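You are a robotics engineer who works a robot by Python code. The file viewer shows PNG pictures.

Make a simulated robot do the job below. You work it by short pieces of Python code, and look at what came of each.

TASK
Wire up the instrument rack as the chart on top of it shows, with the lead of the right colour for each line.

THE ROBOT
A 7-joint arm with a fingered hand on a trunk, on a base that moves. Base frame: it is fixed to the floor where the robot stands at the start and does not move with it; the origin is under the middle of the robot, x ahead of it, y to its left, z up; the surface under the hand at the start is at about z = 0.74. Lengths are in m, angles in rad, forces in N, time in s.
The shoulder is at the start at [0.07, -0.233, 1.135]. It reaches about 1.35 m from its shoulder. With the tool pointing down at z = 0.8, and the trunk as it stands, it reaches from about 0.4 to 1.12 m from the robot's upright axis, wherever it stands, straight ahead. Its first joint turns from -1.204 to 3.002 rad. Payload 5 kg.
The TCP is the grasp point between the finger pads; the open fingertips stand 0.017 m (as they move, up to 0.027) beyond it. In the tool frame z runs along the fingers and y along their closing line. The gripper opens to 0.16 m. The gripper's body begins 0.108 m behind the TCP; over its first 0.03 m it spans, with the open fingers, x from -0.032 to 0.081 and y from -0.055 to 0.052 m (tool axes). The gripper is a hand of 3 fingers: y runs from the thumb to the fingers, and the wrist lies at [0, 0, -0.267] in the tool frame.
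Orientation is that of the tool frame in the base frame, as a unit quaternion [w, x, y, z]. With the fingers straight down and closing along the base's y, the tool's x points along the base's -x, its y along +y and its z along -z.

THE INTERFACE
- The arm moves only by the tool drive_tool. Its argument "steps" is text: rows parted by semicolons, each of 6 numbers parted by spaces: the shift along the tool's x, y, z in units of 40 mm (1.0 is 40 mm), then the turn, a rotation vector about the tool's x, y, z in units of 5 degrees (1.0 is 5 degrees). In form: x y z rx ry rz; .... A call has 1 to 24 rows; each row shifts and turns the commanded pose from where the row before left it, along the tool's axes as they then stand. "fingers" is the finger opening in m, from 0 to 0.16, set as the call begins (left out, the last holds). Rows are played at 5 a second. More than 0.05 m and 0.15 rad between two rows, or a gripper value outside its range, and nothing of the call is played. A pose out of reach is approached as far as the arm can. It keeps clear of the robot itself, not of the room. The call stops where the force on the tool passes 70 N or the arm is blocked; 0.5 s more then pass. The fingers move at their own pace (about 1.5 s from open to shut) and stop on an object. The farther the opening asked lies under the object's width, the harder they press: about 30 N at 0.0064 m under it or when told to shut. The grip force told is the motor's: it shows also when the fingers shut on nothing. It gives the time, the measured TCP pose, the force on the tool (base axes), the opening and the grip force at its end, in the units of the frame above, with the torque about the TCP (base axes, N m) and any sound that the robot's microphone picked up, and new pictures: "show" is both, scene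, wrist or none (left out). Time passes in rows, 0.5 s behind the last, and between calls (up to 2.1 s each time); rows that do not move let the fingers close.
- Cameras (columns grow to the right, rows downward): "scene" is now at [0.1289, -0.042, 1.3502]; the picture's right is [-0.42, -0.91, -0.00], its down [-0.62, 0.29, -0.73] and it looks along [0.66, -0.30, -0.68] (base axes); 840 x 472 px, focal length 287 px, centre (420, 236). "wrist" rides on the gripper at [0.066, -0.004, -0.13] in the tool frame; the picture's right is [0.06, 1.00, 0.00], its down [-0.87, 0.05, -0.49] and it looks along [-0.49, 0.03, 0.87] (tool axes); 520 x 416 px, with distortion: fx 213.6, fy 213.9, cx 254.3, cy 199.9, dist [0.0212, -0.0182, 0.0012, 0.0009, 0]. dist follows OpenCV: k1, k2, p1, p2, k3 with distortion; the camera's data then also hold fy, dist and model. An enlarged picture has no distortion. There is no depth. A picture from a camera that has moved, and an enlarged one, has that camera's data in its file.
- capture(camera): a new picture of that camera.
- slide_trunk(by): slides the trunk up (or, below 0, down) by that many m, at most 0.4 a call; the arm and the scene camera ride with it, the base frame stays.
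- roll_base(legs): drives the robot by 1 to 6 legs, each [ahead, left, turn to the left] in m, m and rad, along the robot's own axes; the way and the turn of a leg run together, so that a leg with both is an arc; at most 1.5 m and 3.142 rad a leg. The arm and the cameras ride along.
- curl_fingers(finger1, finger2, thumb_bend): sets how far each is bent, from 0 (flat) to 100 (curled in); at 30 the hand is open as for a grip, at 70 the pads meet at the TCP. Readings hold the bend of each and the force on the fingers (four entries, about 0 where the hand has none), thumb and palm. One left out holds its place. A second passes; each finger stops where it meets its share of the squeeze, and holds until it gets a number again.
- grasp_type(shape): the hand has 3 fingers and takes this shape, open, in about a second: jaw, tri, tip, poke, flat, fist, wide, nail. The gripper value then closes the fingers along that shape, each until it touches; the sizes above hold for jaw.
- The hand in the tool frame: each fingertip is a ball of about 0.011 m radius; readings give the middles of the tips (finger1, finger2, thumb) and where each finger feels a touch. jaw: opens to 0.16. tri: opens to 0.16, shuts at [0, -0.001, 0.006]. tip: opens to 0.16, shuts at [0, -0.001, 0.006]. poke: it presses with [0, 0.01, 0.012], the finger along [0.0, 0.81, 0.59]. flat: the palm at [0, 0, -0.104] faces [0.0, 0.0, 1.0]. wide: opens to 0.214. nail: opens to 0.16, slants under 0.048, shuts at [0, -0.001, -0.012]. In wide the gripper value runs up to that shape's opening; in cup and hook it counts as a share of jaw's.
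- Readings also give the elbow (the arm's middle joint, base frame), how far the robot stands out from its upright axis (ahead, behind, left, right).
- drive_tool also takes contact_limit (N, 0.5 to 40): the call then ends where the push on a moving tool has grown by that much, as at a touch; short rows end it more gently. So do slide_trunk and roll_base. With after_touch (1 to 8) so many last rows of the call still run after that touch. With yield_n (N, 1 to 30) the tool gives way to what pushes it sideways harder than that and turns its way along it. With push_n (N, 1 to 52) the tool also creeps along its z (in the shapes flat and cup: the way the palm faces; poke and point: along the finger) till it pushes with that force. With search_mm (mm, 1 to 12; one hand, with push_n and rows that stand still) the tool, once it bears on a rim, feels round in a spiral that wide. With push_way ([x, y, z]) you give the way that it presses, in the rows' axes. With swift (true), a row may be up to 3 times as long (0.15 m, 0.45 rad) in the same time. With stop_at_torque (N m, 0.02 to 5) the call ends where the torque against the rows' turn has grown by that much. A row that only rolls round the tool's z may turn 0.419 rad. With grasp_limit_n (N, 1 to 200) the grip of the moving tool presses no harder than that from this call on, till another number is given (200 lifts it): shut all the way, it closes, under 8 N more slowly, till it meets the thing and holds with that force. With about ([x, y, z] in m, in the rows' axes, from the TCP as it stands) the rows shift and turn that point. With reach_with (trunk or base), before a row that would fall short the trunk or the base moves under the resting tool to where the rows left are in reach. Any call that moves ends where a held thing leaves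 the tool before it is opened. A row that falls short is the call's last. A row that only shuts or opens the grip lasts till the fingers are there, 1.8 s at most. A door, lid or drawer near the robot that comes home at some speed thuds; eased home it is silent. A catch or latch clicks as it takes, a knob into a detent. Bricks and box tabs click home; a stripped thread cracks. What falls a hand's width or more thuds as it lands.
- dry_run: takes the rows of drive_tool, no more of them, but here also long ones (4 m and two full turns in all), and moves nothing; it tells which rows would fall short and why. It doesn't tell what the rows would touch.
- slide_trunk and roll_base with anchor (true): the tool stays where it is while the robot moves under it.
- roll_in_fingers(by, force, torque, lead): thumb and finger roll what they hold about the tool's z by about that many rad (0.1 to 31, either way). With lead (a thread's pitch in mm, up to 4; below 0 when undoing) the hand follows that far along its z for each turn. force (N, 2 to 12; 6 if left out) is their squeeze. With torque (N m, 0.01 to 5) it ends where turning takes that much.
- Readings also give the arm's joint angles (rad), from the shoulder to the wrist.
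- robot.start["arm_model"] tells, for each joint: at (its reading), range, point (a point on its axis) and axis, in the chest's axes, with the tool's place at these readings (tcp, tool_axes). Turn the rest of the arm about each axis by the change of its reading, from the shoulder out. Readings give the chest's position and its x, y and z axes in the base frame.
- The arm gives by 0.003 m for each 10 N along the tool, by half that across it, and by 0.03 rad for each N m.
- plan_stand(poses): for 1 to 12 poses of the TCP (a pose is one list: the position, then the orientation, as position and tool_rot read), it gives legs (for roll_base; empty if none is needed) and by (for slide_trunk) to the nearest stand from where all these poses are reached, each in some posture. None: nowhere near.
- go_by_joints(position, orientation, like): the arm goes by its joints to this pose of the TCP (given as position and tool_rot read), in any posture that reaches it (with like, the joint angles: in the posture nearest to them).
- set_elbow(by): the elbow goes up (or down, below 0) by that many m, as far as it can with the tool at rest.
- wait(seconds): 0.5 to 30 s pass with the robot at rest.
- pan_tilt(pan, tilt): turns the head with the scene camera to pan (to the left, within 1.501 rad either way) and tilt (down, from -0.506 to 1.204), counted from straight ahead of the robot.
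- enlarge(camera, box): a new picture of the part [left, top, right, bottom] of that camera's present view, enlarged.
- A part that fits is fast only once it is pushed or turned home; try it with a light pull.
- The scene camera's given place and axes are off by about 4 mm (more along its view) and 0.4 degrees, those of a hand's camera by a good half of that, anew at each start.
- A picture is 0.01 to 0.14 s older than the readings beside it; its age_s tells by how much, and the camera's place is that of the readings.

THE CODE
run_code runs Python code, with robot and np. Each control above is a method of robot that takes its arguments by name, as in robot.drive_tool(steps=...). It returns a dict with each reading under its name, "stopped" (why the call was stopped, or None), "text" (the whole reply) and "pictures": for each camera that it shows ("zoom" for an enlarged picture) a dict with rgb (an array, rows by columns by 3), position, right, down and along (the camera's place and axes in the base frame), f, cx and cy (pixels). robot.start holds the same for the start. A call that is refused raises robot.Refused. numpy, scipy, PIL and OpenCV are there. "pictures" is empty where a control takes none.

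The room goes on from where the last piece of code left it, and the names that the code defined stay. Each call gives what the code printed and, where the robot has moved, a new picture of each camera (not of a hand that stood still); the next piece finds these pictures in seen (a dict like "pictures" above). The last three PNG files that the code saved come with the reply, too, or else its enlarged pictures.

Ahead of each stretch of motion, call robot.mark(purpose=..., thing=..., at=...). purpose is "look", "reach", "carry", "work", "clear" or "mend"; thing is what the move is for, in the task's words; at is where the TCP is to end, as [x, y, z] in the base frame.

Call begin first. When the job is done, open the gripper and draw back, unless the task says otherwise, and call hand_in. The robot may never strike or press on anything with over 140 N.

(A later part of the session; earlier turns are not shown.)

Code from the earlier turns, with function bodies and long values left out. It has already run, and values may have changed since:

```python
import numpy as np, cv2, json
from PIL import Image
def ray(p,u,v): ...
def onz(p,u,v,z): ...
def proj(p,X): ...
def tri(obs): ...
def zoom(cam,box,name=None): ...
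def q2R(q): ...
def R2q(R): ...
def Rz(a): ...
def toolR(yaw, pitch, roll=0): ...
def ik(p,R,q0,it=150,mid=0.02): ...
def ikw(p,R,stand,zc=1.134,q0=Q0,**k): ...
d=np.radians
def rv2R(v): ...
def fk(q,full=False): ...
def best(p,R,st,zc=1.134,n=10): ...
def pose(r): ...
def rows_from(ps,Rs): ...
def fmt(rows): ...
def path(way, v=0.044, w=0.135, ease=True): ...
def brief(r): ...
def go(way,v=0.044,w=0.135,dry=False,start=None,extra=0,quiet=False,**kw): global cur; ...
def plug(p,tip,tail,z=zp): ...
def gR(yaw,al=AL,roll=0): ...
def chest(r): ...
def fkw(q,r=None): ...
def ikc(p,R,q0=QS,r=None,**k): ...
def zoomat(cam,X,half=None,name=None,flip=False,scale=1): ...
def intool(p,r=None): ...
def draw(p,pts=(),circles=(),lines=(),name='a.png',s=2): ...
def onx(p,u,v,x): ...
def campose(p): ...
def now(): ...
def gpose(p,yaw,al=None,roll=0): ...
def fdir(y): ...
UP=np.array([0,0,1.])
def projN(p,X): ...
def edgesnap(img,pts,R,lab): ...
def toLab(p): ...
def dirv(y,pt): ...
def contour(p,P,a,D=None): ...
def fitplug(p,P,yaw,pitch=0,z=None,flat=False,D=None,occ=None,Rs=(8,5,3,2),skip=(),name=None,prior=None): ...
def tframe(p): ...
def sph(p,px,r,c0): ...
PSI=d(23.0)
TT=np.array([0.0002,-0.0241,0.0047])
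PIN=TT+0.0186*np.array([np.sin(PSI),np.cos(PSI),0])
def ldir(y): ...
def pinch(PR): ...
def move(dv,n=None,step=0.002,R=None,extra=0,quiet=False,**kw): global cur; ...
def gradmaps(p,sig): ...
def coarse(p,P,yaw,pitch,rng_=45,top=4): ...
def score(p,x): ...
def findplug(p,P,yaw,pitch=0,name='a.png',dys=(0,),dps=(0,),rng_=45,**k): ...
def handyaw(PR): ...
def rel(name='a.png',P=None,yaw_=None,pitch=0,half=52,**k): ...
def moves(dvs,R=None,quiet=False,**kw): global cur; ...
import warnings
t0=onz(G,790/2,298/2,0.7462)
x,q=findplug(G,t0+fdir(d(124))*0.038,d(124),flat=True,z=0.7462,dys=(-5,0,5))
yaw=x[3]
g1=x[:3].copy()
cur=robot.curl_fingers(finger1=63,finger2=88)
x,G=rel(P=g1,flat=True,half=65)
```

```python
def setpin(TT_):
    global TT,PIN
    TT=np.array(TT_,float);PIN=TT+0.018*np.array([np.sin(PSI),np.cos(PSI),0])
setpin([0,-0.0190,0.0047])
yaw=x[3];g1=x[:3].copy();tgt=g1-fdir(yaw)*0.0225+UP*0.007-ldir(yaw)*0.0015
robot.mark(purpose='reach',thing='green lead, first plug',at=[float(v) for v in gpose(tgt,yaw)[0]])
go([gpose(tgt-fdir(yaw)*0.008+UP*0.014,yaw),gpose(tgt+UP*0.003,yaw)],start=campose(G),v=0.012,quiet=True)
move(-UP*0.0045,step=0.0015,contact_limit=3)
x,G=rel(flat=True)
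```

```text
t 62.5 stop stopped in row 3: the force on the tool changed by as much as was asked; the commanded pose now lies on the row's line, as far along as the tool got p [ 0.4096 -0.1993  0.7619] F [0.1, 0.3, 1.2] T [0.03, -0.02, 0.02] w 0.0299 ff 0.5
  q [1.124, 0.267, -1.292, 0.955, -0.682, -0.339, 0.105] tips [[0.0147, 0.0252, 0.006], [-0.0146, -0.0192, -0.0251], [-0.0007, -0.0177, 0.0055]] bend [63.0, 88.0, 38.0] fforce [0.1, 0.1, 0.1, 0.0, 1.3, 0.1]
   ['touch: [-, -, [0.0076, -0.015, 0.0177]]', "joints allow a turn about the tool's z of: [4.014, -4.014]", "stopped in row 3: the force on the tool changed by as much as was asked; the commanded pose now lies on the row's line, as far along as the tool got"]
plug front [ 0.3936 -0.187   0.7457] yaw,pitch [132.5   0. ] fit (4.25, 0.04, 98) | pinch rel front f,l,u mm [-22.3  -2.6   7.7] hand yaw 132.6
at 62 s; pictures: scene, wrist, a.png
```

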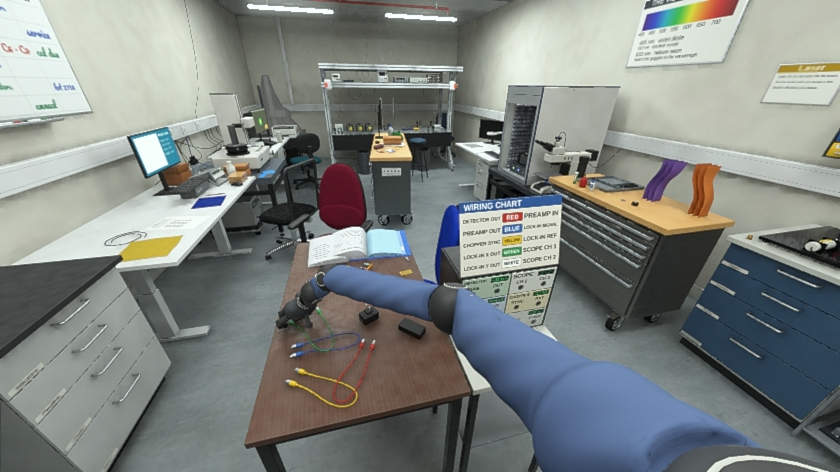

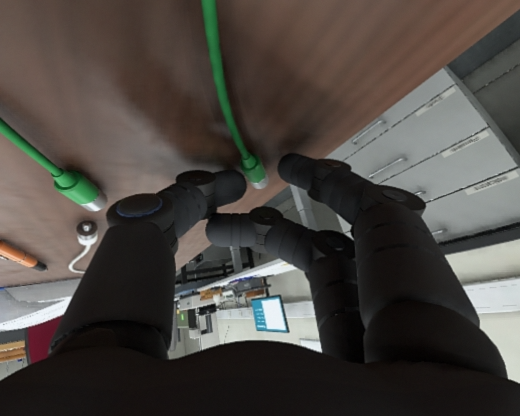

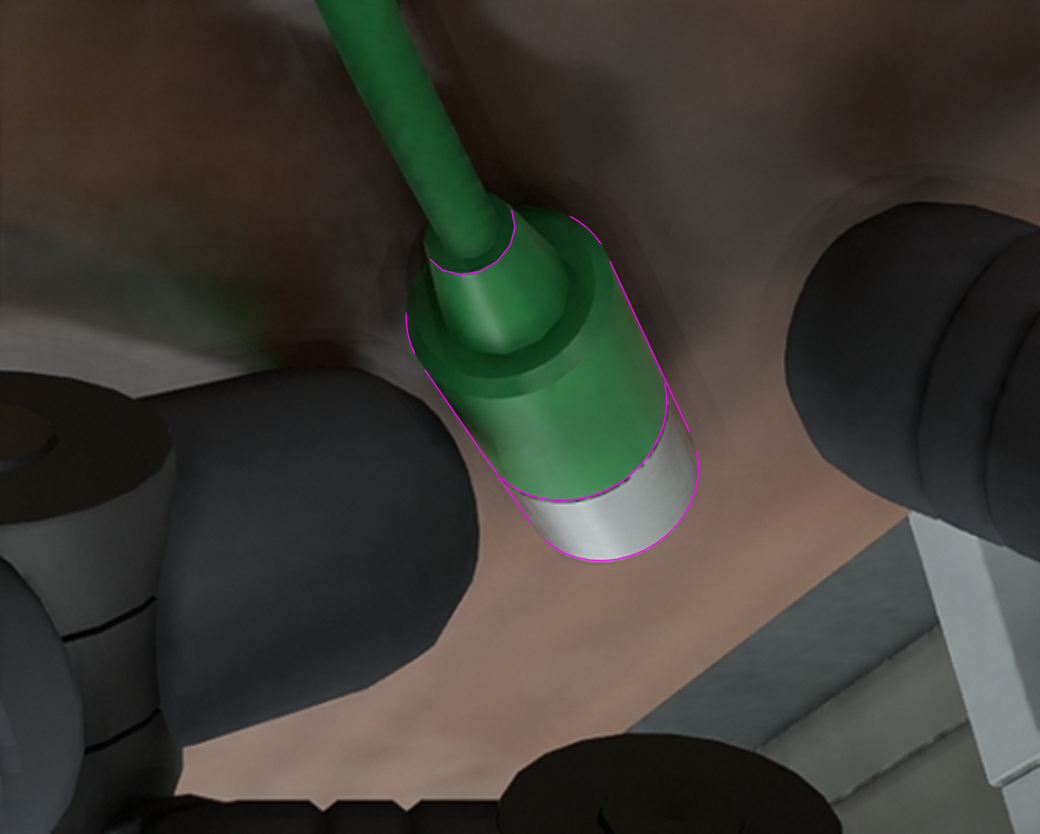

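```python
cur=robot.curl_fingers(finger1=70);brief(cur)
x,G=rel(dys=(-8,0,8))
```

```text
t 63.4 stop None p [ 0.408  -0.2011  0.7656] F [-3.5, -1.5, 8.8] T [-0.11, 0.23, 0.02] w 0.0213 ff 4.7
  q [1.124, 0.265, -1.288, 0.955, -0.686, -0.332, 0.108] tips [[0.0155, 0.0134, 0.0089], [-0.0146, -0.0192, -0.0251], [-0.0007, -0.0177, 0.0055]] bend [67.0, 88.0, 38.0] fforce [8.7, 0.0, 0.0, 0.1, 0.0, 0.0]
   ['mean force: [-1.38, -0.97, 4.74]', 'touch: [[0.0203, 0.0128, 0.0215], -, -]']
plug front [ 0.3952 -0.1857  0.7466] yaw,pitch [132.3   0.2] fit (4.28, 0.12, 96) | pinch rel front f,l,u mm [-22.2  -0.2  11.4] hand yaw 132.6
at 63 s; pictures: scene, wrist, a.png
```

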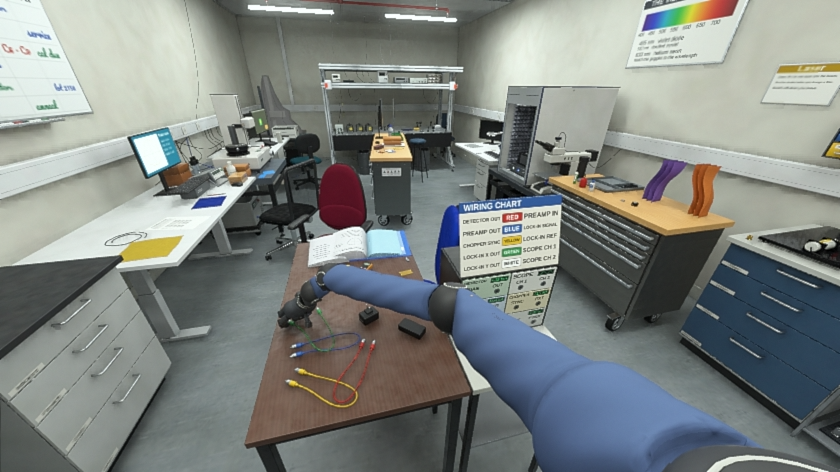

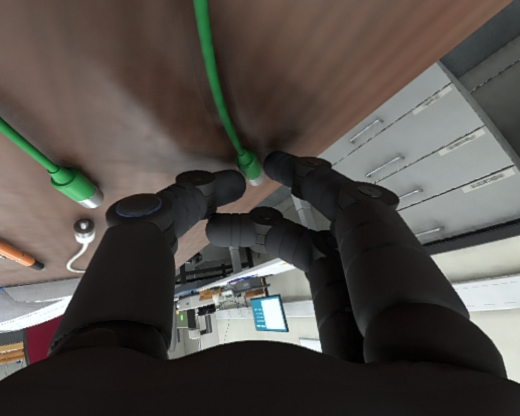

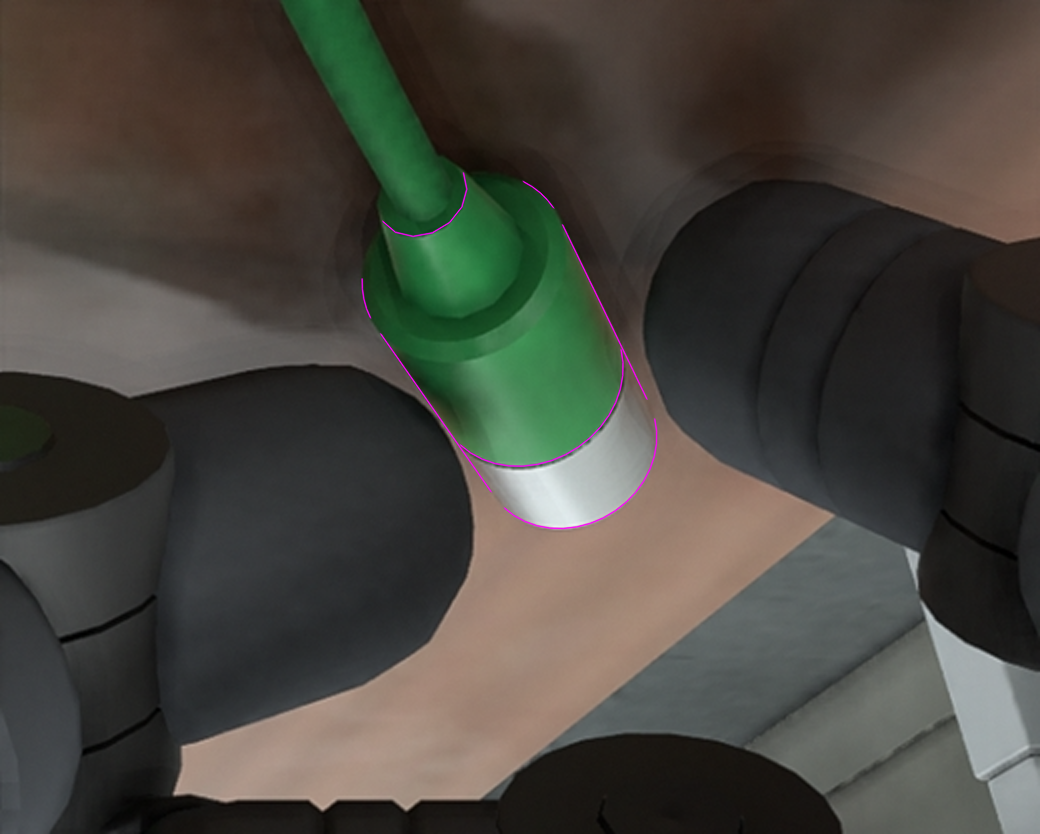

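```python
TT=np.array([-0.0003,-0.0178,0.0052]);AA=np.array([0.0151,0.0155,0.0065])
lh=(AA-TT)/np.linalg.norm(AA-TT);zh=np.array([0,0,1.])-lh*lh[2];zh/=np.linalg.norm(zh);FR=np.array([np.cross(lh,zh),lh,zh]).T
PIN=TT+0.0187*lh;AL=d(50);RL=d(2)
def gR(yaw,al=None,roll=None): return toolR(yaw,AL if al is None else al,RL if roll is None else roll)@FR.T
def gpose(p,yaw,al=None,roll=None):
    R=gR(yaw,al,roll);return np.array(p,float)-R@PIN,R
def handyaw(PR):
    l=PR[1]@lh;return np.arctan2(-l[0],l[1])
robot.mark(purpose='mend',thing='green lead, first plug: missed grip',at=[float(v) for v in gpose(tgt,yaw)[0]])
cur=robot.curl_fingers(finger1=64)
x,G=rel(flat=True,name=None)
yaw=x[3];g1=x[:3].copy();tgt=g1-fdir(yaw)*0.022+UP*0.0062-ldir(yaw)*0.001
go([gpose(tgt+UP*0.004,yaw)],start=campose(G),w=0.06,quiet=True)
move(-UP*0.006,step=0.0015,contact_limit=3)
x,G=rel(flat=True)
```

```text
plug front [ 0.394  -0.187   0.7476] yaw,pitch [132.5   0. ] fit (4.29, 0.14, 98) | pinch rel front f,l,u mm [-22.    0.6   9.3] hand yaw 132.8
t 67.1 stop stopped in row 3: the force on the tool changed by as much as was asked; the commanded pose now lies on the row's line, as far along as the tool got p [ 0.4128 -0.199   0.765 ] F [-0.7, 0.0, 4.0] T [0.05, 0.02, 0.01] w 0.0271 ff 1.5
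  q [1.038, 0.335, -1.248, 1.042, -0.492, -0.258, 0.068] tips [[0.015, 0.019, 0.0136], [-0.015, -0.0184, -0.0272], [-0.0007, -0.0198, 0.0051]] bend [64.0, 88.0, 67.0] fforce [0.0, 0.0, 0.0, 0.1, 2.9, 0.0]
   ['touch: [-, -, [0.0072, -0.0211, 0.0188]]', "joints allow a turn about the tool's z of: [3.84, -4.014]", "stopped in row 3: the force on the tool changed by as much as was asked; the commanded pose now lies on the row's line, as far along as the tool got"]
plug front [ 0.3938 -0.1869  0.7467] yaw,pitch [132.4   0. ] fit (4.64, 0.07, 98) | pinch rel front f,l,u mm [-22.1  -2.8   9.5] hand yaw 131.9
at 67 s; pictures: scene, wrist, a.png
```

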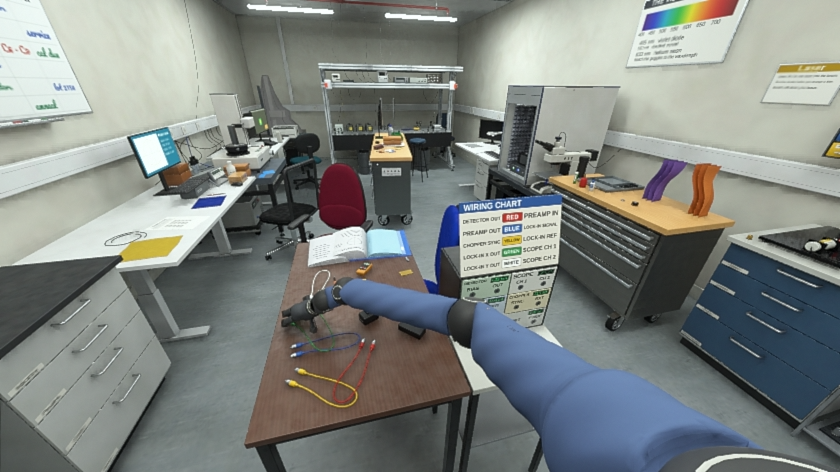

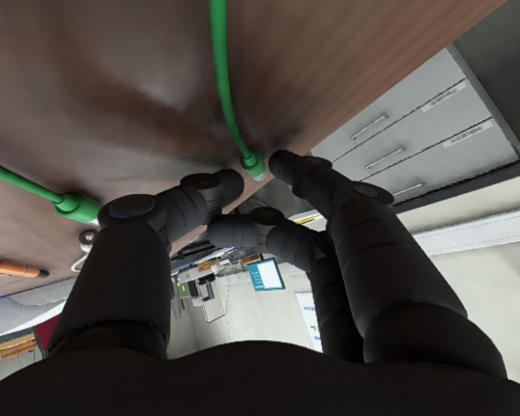

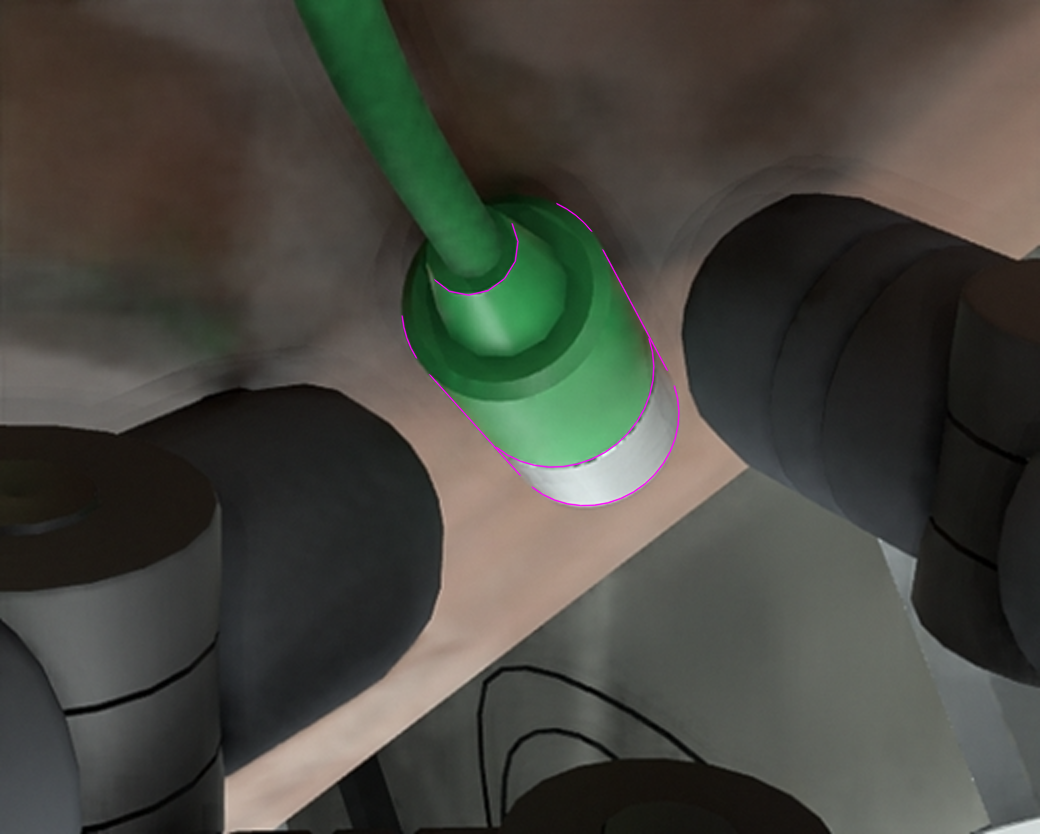

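```python
TT=np.array([0.0,-0.0172,0.005]);AA=np.array([0.0149,0.0162,0.0058])
lh=(AA-TT)/np.linalg.norm(AA-TT);zh=np.array([0,0,1.])-lh*lh[2];zh/=np.linalg.norm(zh);FR=np.array([np.cross(lh,zh),lh,zh]).T
PIN=TT+0.0187*lh;AL=d(52);RL=d(-1)
yaw=x[3];g1=x[:3].copy();tgt=g1-fdir(yaw)*0.023+UP*0.007
go([gpose(tgt+UP*0.022-fdir(yaw)*0.005,yaw)],start=campose(G),v=0.011,quiet=True)
cur=robot.drive_tool(steps='0 0 0 0 0 0',fingers=0.021);brief(cur)
x,G=rel(P=g1,flat=True)
```

```text
t 68.7 stop None p [ 0.4154 -0.205   0.7837] F [0.2, 0.0, 0.3] T [-0.03, 0.03, -0.01] w 0.0202 ff 0.0
  q [1.035, 0.37, -1.26, 1.127, -0.45, -0.316, 0.038] tips [[0.015, 0.0209, 0.0064], [-0.0142, 0.0199, 0.0056], [-0.0011, -0.0218, 0.0047]] bend [65.0, 66.0, 65.0] fforce [0.0, 0.0, 0.0, 0.0, 0.0, 0.0]
   ['mean force: [-0.24, -0.1, -0.12]', "joints allow a turn about the tool's z of: [3.665, -4.014]"]
plug front [ 0.3942 -0.1869  0.747 ] yaw,pitch [132.4   0. ] fit (4.38, 0.02, 98) | pinch rel front f,l,u mm [-28.    0.3  28.8] hand yaw 132.5
at 69 s; pictures: scene, wrist, a.png
```

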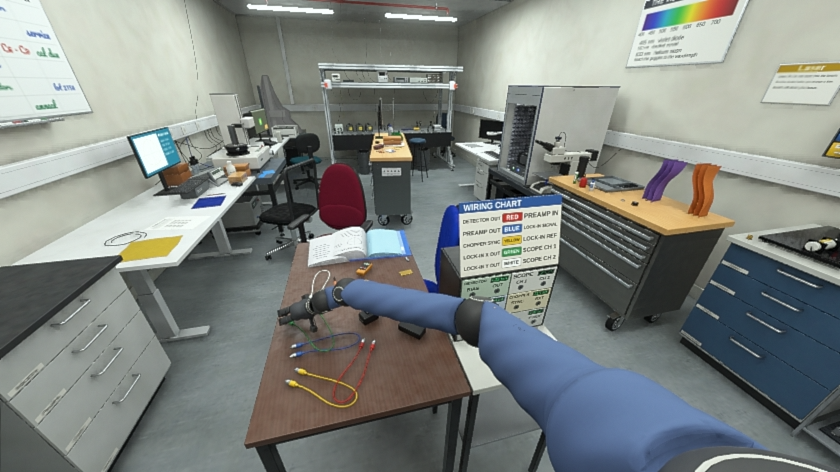

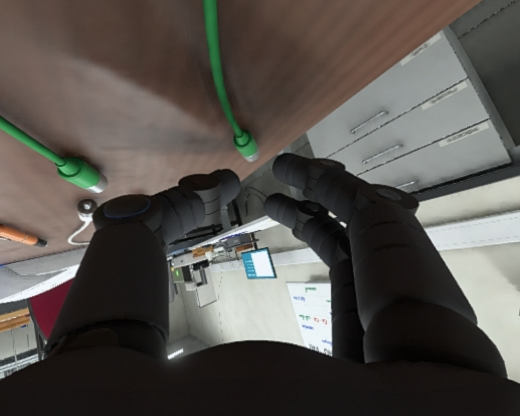

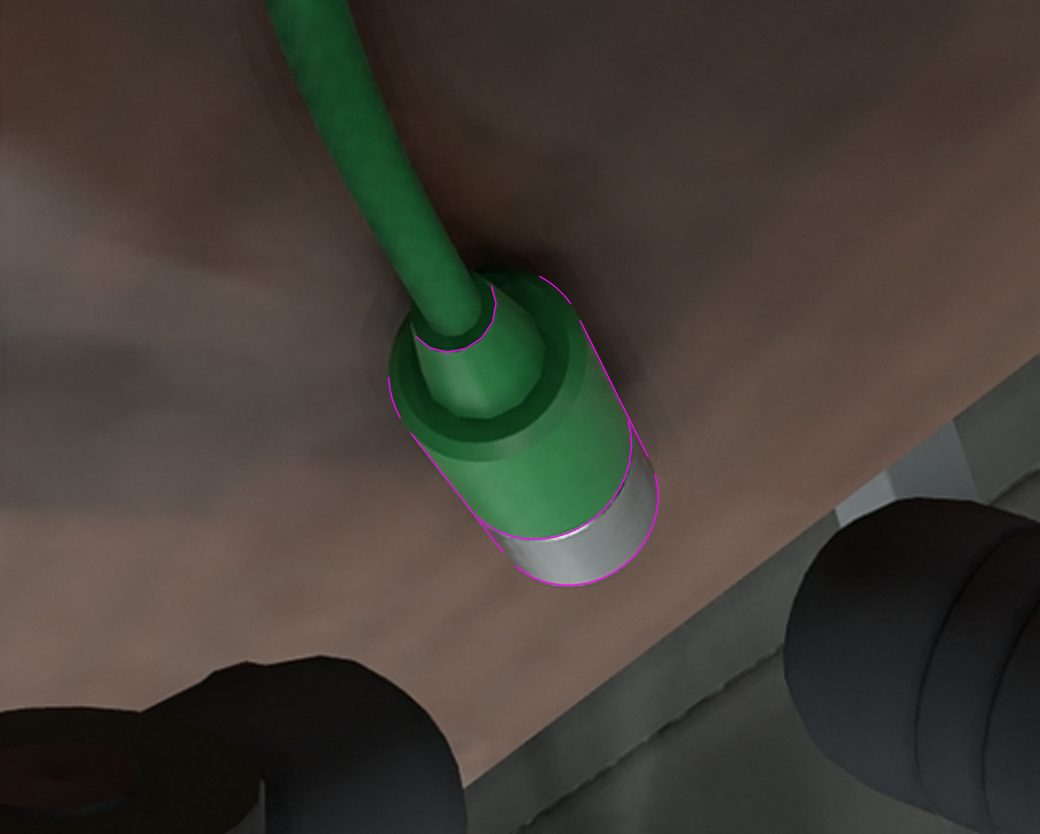

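```python
yaw=x[3];g1=x[:3].copy();tgt=g1-fdir(yaw)*0.0225+UP*0.007
robot.mark(purpose='reach',thing='green lead, first plug',at=[float(v) for v in gpose(tgt,yaw)[0]])
go([gpose(tgt+UP*0.003,yaw)],start=campose(G),v=0.010,quiet=True)
move(-UP*0.0045,step=0.0015,contact_limit=2.5)
x,G=rel(flat=True,name='b.png')
cur=robot.drive_tool(steps='0 0 0 0 0 0',fingers=0.0,grasp_limit_n=20);brief(cur)
x,G=rel(dys=(-8,0,8),dps=(-6,0))
```

```text
t 70.7 stop stopped in row 3: the force on the tool changed by as much as was asked; the commanded pose now lies on the row's line, as far along as the tool got p [ 0.4128 -0.2018  0.7639] F [0.6, -0.2, 1.3] T [0.03, -0.05, 0.0] w 0.0211 ff 0.0
  q [1.023, 0.347, -1.269, 1.08, -0.417, -0.298, 0.009] tips [[0.015, 0.0209, 0.0064], [-0.015, 0.0209, 0.0073], [-0.0011, -0.0218, 0.0047]] bend [65.0, 65.0, 65.0] fforce [0.1, 0.1, 0.0, 0.1, 2.6, 0.1]
   ['touch: [-, -, [0.007, -0.0241, 0.019]]', "joints allow a turn about the tool's z of: [3.665, -4.014]", "stopped in row 3: the force on the tool changed by as much as was asked; the commanded pose now lies on the row's line, as far along as the tool got"]
plug front [ 0.3942 -0.1868  0.7472] yaw,pitch [132.5   0. ] fit (4.49, 0.05, 98) | pinch rel front f,l,u mm [-22.6  -0.2   9.2] hand yaw 132.5
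t 72.1 stop None p [ 0.4123 -0.2009  0.7649] F [0.0, 0.3, 3.4] T [0.0, -0.03, -0.02] w 0.0028 ff 20.0
  q [1.023, 0.347, -1.267, 1.08, -0.419, -0.297, 0.009] tips [[0.0154, 0.0099, 0.0052], [-0.0162, 0.0048, 0.0044], [0.0004, -0.0067, 0.0017]] bend [71.0, 73.0, 72.0] fforce [7.3, 0.1, 0.0, 0.0, 11.7, 0.1]
   ['mean force: [0.08, -0.05, 1.3]', 'touch: [[0.014, 0.0024, 0.0078], -, [0.0019, -0.0044, 0.0088]]', "joints allow a turn about the tool's z of: [3.665, -4.014]"]
plug front [ 0.408  -0.1982  0.7437] yaw,pitch [128.6 -11.4] fit (3.2, 0.41, 81) | pinch rel front f,l,u mm [-7.6  2.6 11.9] hand yaw 132.6
at 72 s; pictures: scene, wrist, b.png, a.png
```

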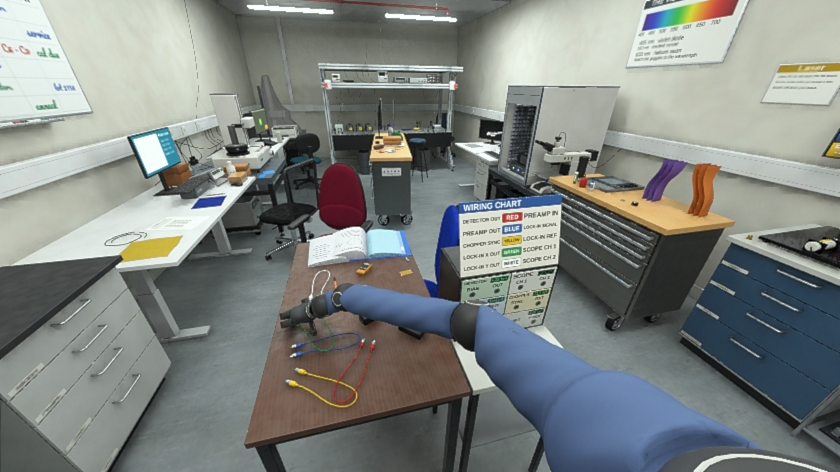

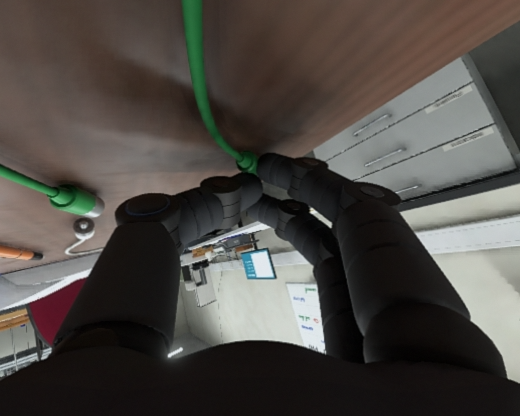

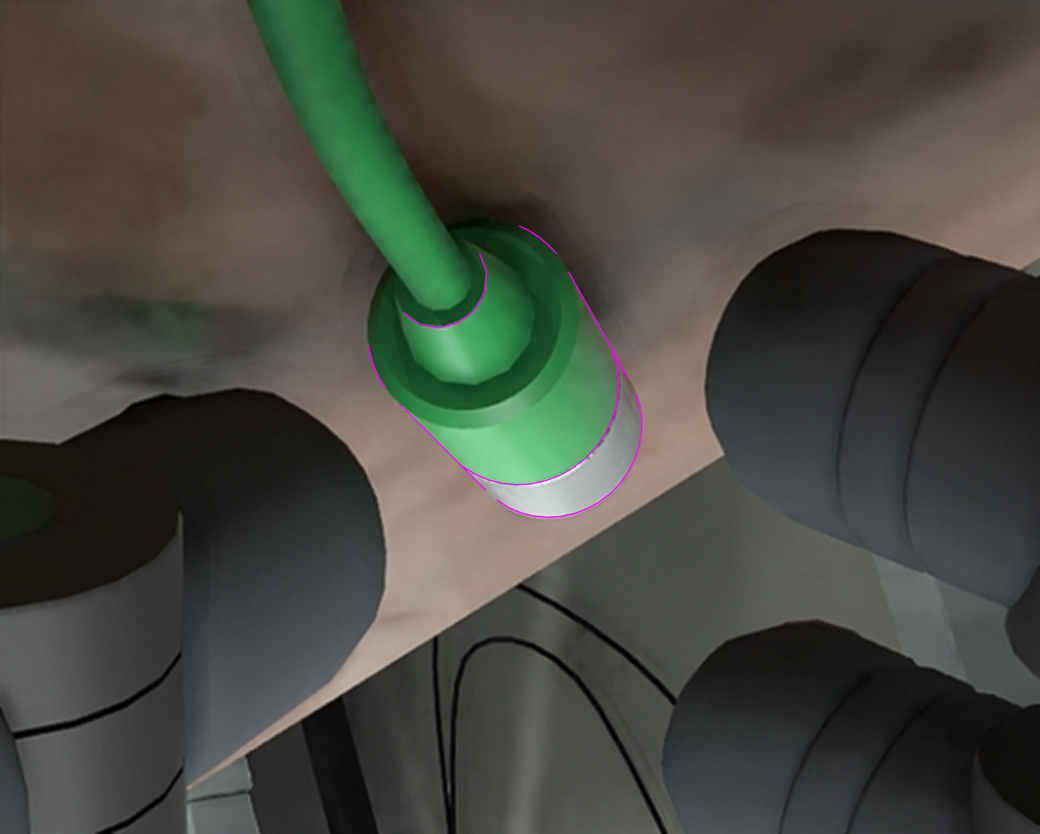

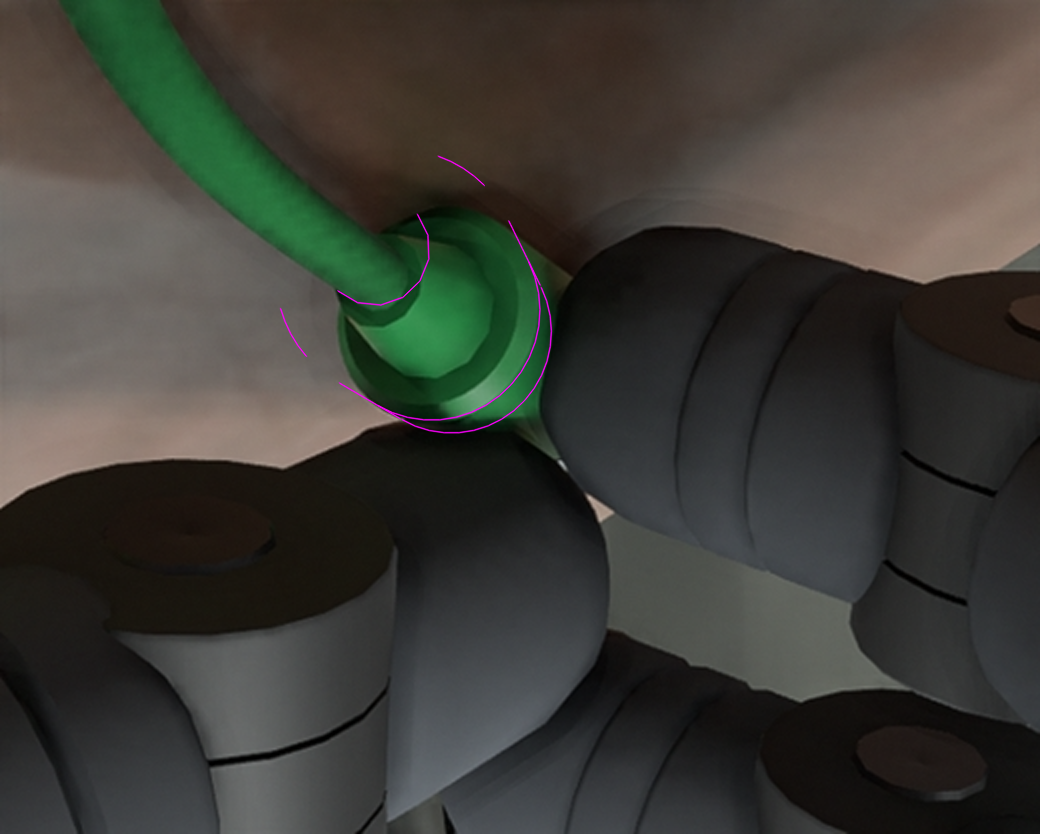

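```python
robot.mark(purpose='mend',thing='green lead, first plug: missed grip',at=[float(v) for v in np.array(cur['position'])+[0,0,0.05]])
cur=robot.drive_tool(steps='0 0 0 0 0 0',fingers=0.022)
go([gpose(g1-fdir(yaw)*0.035+UP*0.055,yaw,d(36))],start=now(),v=0.02,w=0.08,quiet=True)
cur=robot.grasp_type(shape='nail');brief(cur)
cur=robot.drive_tool(steps='0 0 0 0 0 0',fingers=0.024);brief(cur)
F1=zoom('wrist',[130,105,370,297]);Ft=tframe(F1);Ft['rgb']=(255*(F1['rgb']/255.)**0.55).astype(np.uint8)
draw(Ft,pts=cur['fingertips'],circles=[(t,0.011) for t in cur['fingertips']],name='a.png')
z=zoomat('scene',cur['position'],name='b.png')
```

```text
t 76.0 stop None p [ 0.4181 -0.2074  0.8097] F [-0.2, 0.4, -0.9] T [0.0, 0.0, 0.02] w 0.1587 ff 0.1
  q [1.162, 0.281, -1.236, 1.005, -0.836, -0.382, 0.173] tips [[0.0152, 0.0862, 0.0068], [-0.0146, 0.088, 0.0071], [0.0003, -0.09, 0.006]] bend [32.0, 31.0, 32.0] fforce [0.0, 0.0, 0.1, 0.0, 0.1, 0.0]
t 78.9 stop None p [ 0.4182 -0.2074  0.8096] F [-0.7, -0.3, -0.8] T [0.02, 0.04, 0.0] w 0.024 ff 0.2
  q [1.162, 0.281, -1.236, 1.005, -0.836, -0.382, 0.173] tips [[0.0154, 0.0211, -0.0117], [-0.0153, 0.0209, -0.0123], [0.0004, -0.0236, -0.0129]] bend [70.0, 70.0, 55.0] fforce [0.1, 0.0, 0.0, 0.0, 0.0, 0.0]
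   ['mean force: [0.06, -0.03, -0.12]', "joints allow a turn about the tool's z of: [4.538, -4.014]"]
at 79 s; pictures: scene, wrist, a.png, b.png
```

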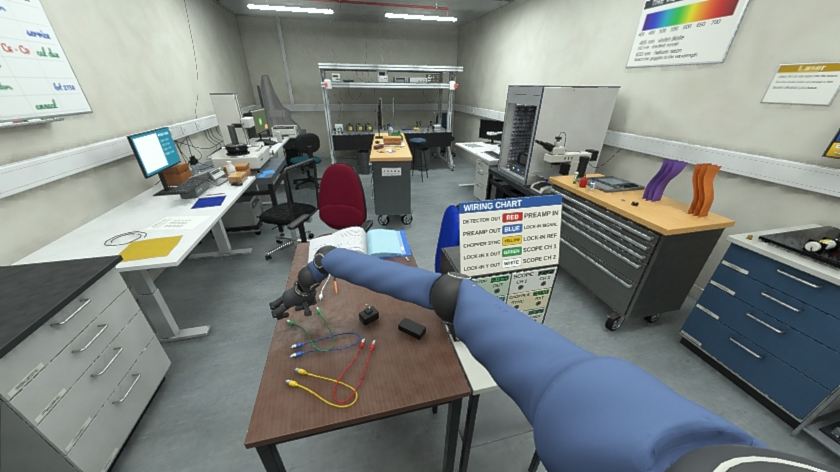

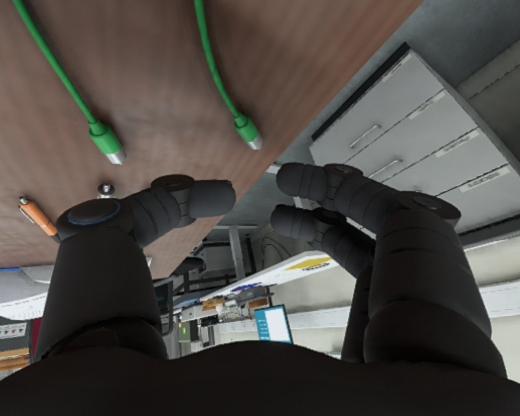

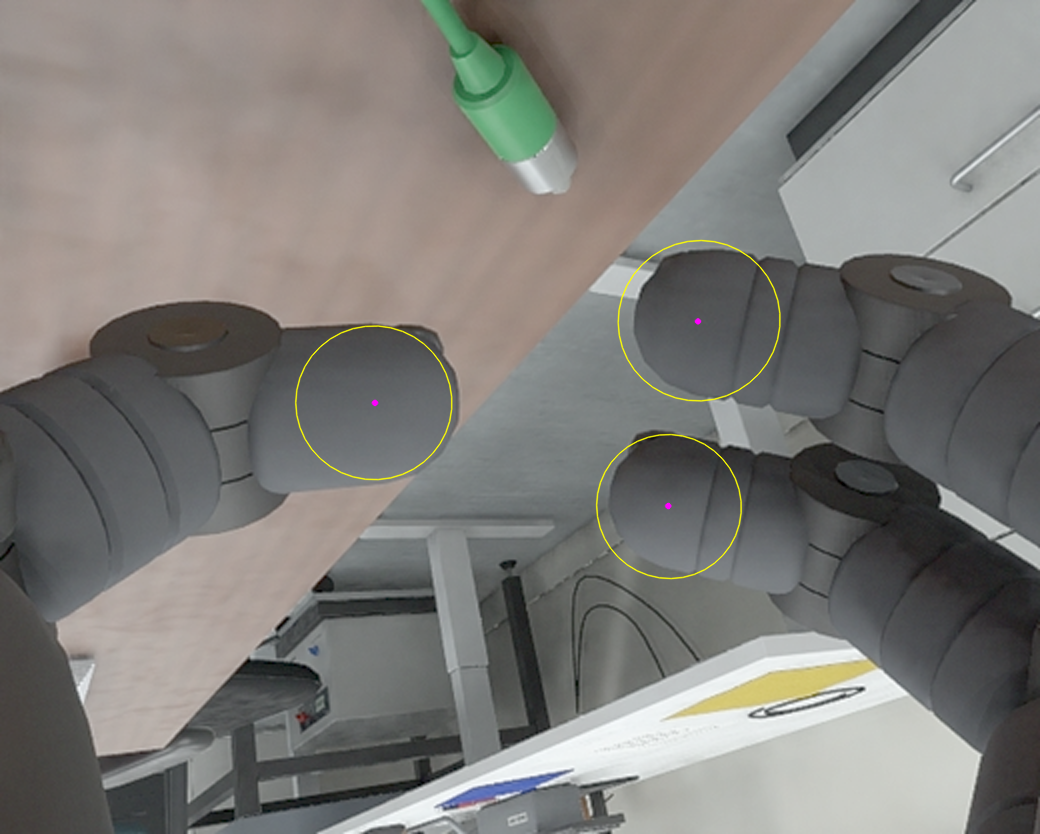

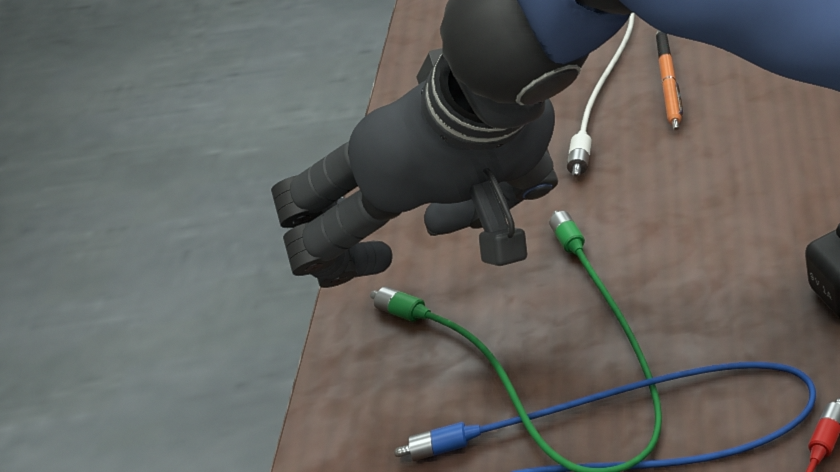

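```python
for n,u,v,xx in [('T dip',188,337,.0145),('A dip',925,283,.0285),('B dip',866,480,-.002)]:
    print(n,onx(Ft,u/2,v/2,xx))
Wt=tframe(seen['wrist'])
for n,u,v,xx in [('T pip',89,213,.018),('A pip',426,203,.033)]:print(n,onx(Wt,u,v,xx))
t0=onz(F1,463/2,45/2,0.7465)
Gz=zoomat('wrist',t0+fdir(d(145))*0.02,half=55)
x,q=findplug(Gz,t0+fdir(d(143))*0.038,d(143),flat=True,dys=(-6,0,6));print(x[:3],np.degrees(x[3]),q)
Fz=zoom('wrist',[185,150,305,246]);Image.fromarray((255*(Fz['rgb']/255.)**0.5).astype(np.uint8)).resize((1040,834),Image.LANCZOS).save('b.png')
```

```text
T dip [ 0.0145 -0.0447 -0.0241]
A dip [ 0.0285  0.0438 -0.0273]
B dip [-0.002   0.0454 -0.0231]
T pip [ 0.018  -0.0637 -0.0616]
A pip [ 0.033   0.0563 -0.067 ]
[ 0.3936 -0.1901  0.7455] 140.3193950179741 (4.04, 0.1, 95)
at 79 s; pictures: a.png, b.png
```

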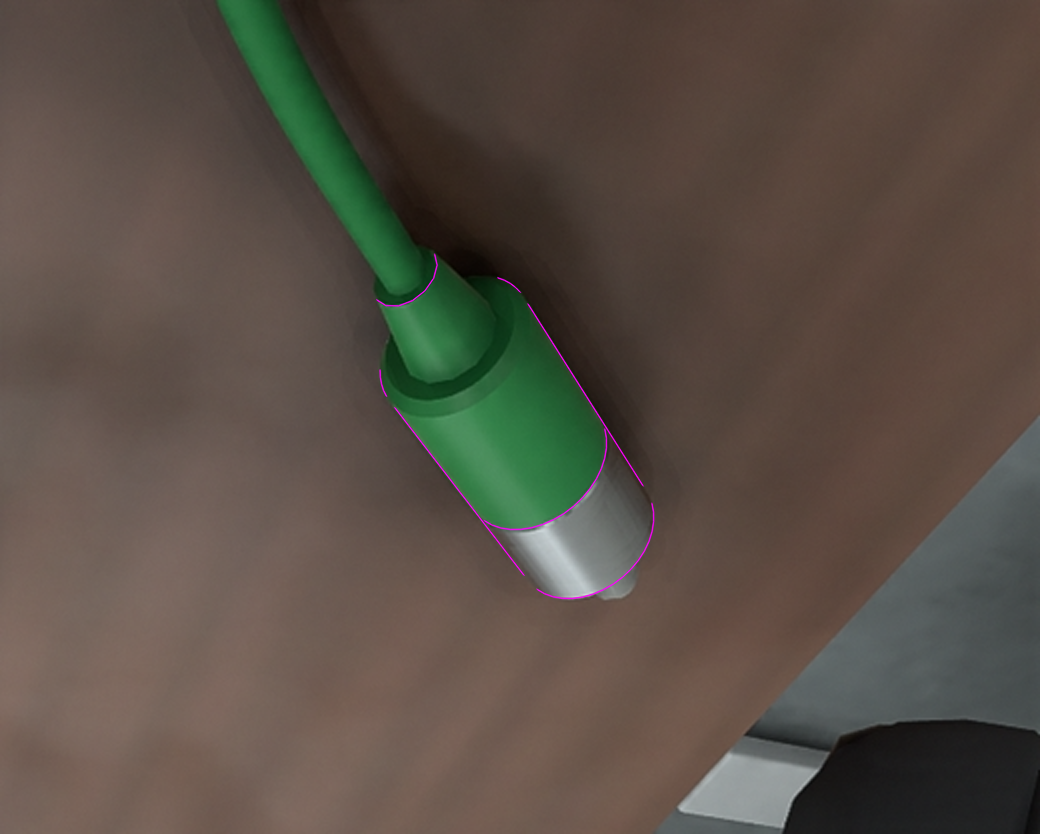

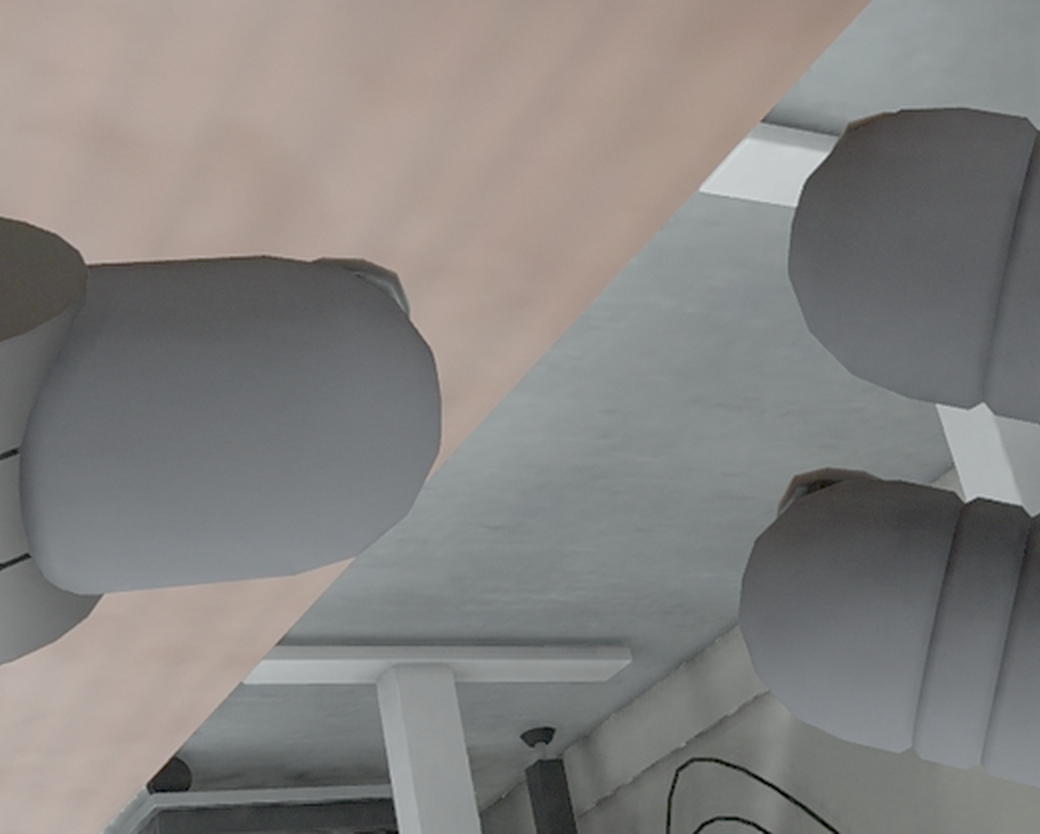

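```python
def setframe(T_,A_):
    global TT,AA,lh,zh,FR,PIN
    TT=np.array(T_,float);AA=np.array(A_,float)
    lh=(AA-TT)/np.linalg.norm(AA-TT);zh=np.array([0,0,1.])-lh*lh[2];zh/=np.linalg.norm(zh);FR=np.array([np.cross(lh,zh),lh,zh]).T
    PIN=TT+0.0187*lh
setframe([0.0,-0.0172,-0.0129],[0.0152,0.0158,-0.012]);AL=d(45);RL=d(0.7)
yaw=x[3];g1=x[:3].copy();g1[2]=0.7462;tgt=g1-fdir(yaw)*0.0225+UP*0.006
robot.mark(purpose='reach',thing='green lead, first plug',at=[float(v) for v in gpose(tgt,yaw)[0]])
go([gpose(tgt+UP*0.016-fdir(yaw)*0.006,yaw)],start=campose(Gz),v=0.015,w=0.06,fingers=0.020,extra=1)
x,G=rel(P=g1,flat=True,name='b.png')
yaw=x[3];tgt=x[:3]-fdir(yaw)*0.0225+UP*0.006
go([gpose(tgt+UP*0.003,yaw)],start=campose(G),v=0.008,quiet=True)
move(-UP*0.0045,step=0.0015,contact_limit=3)
x,G=rel(flat=True)
```

```text
t 80.6 stop None p [ 0.4057 -0.1965  0.7646] F [0.3, -0.4, 0.2] T [-0.02, 0.04, -0.02] w 0.0185 ff 0.0
  q [1.096, 0.279, -1.239, 0.909, -0.658, -0.159, -0.037] tips [[0.0147, 0.0198, -0.0123], [-0.0144, 0.0197, -0.012], [0.0002, -0.0224, -0.013]] bend [71.0, 71.0, 56.0] fforce [0.0, 0.0, 0.0, 0.1, 0.0, 0.0]
   ["joints allow a turn about the tool's z of: [4.363, -4.014]"]
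  err [-0.0009  0.0008  0.0002] [-0.48 -0.08 -0.03]
plug front [ 0.392  -0.1903  0.7462] yaw,pitch [140.3   0. ] fit (4.36, 0.04, 96) | pinch rel front f,l,u mm [-28.4  -0.3  21.5] hand yaw 140.3
t 82.4 stop stopped in row 3: the force on the tool changed by as much as was asked; the commanded pose now lies on the row's line, as far along as the tool got p [ 0.4019 -0.194   0.7545] F [-0.5, 1.3, 3.2] T [0.05, -0.15, 0.02] w 0.0197 ff 0.0
  q [1.094, 0.26, -1.248, 0.874, -0.637, -0.155, -0.058] tips [[0.0147, 0.0198, -0.0123], [-0.0144, 0.0197, -0.012], [-0.0002, -0.0222, -0.013]] bend [71.0, 71.0, 56.0] fforce [0.0, 0.0, 0.0, 0.0, 2.6, 0.1]
   ['touch: [-, -, [0.0083, -0.0503, -0.0098]]', "joints allow a turn about the tool's z of: [4.363, -4.014]", "stopped in row 3: the force on the tool changed by as much as was asked; the commanded pose now lies on the row's line, as far along as the tool got"]
plug front [ 0.3934 -0.19    0.7457] yaw,pitch [140.3   0. ] fit (4.44, 0.04, 97) | pinch rel front f,l,u mm [-21.5   0.   11.1] hand yaw 140.3
at 82 s; pictures: scene, wrist, b.png, a.png
```

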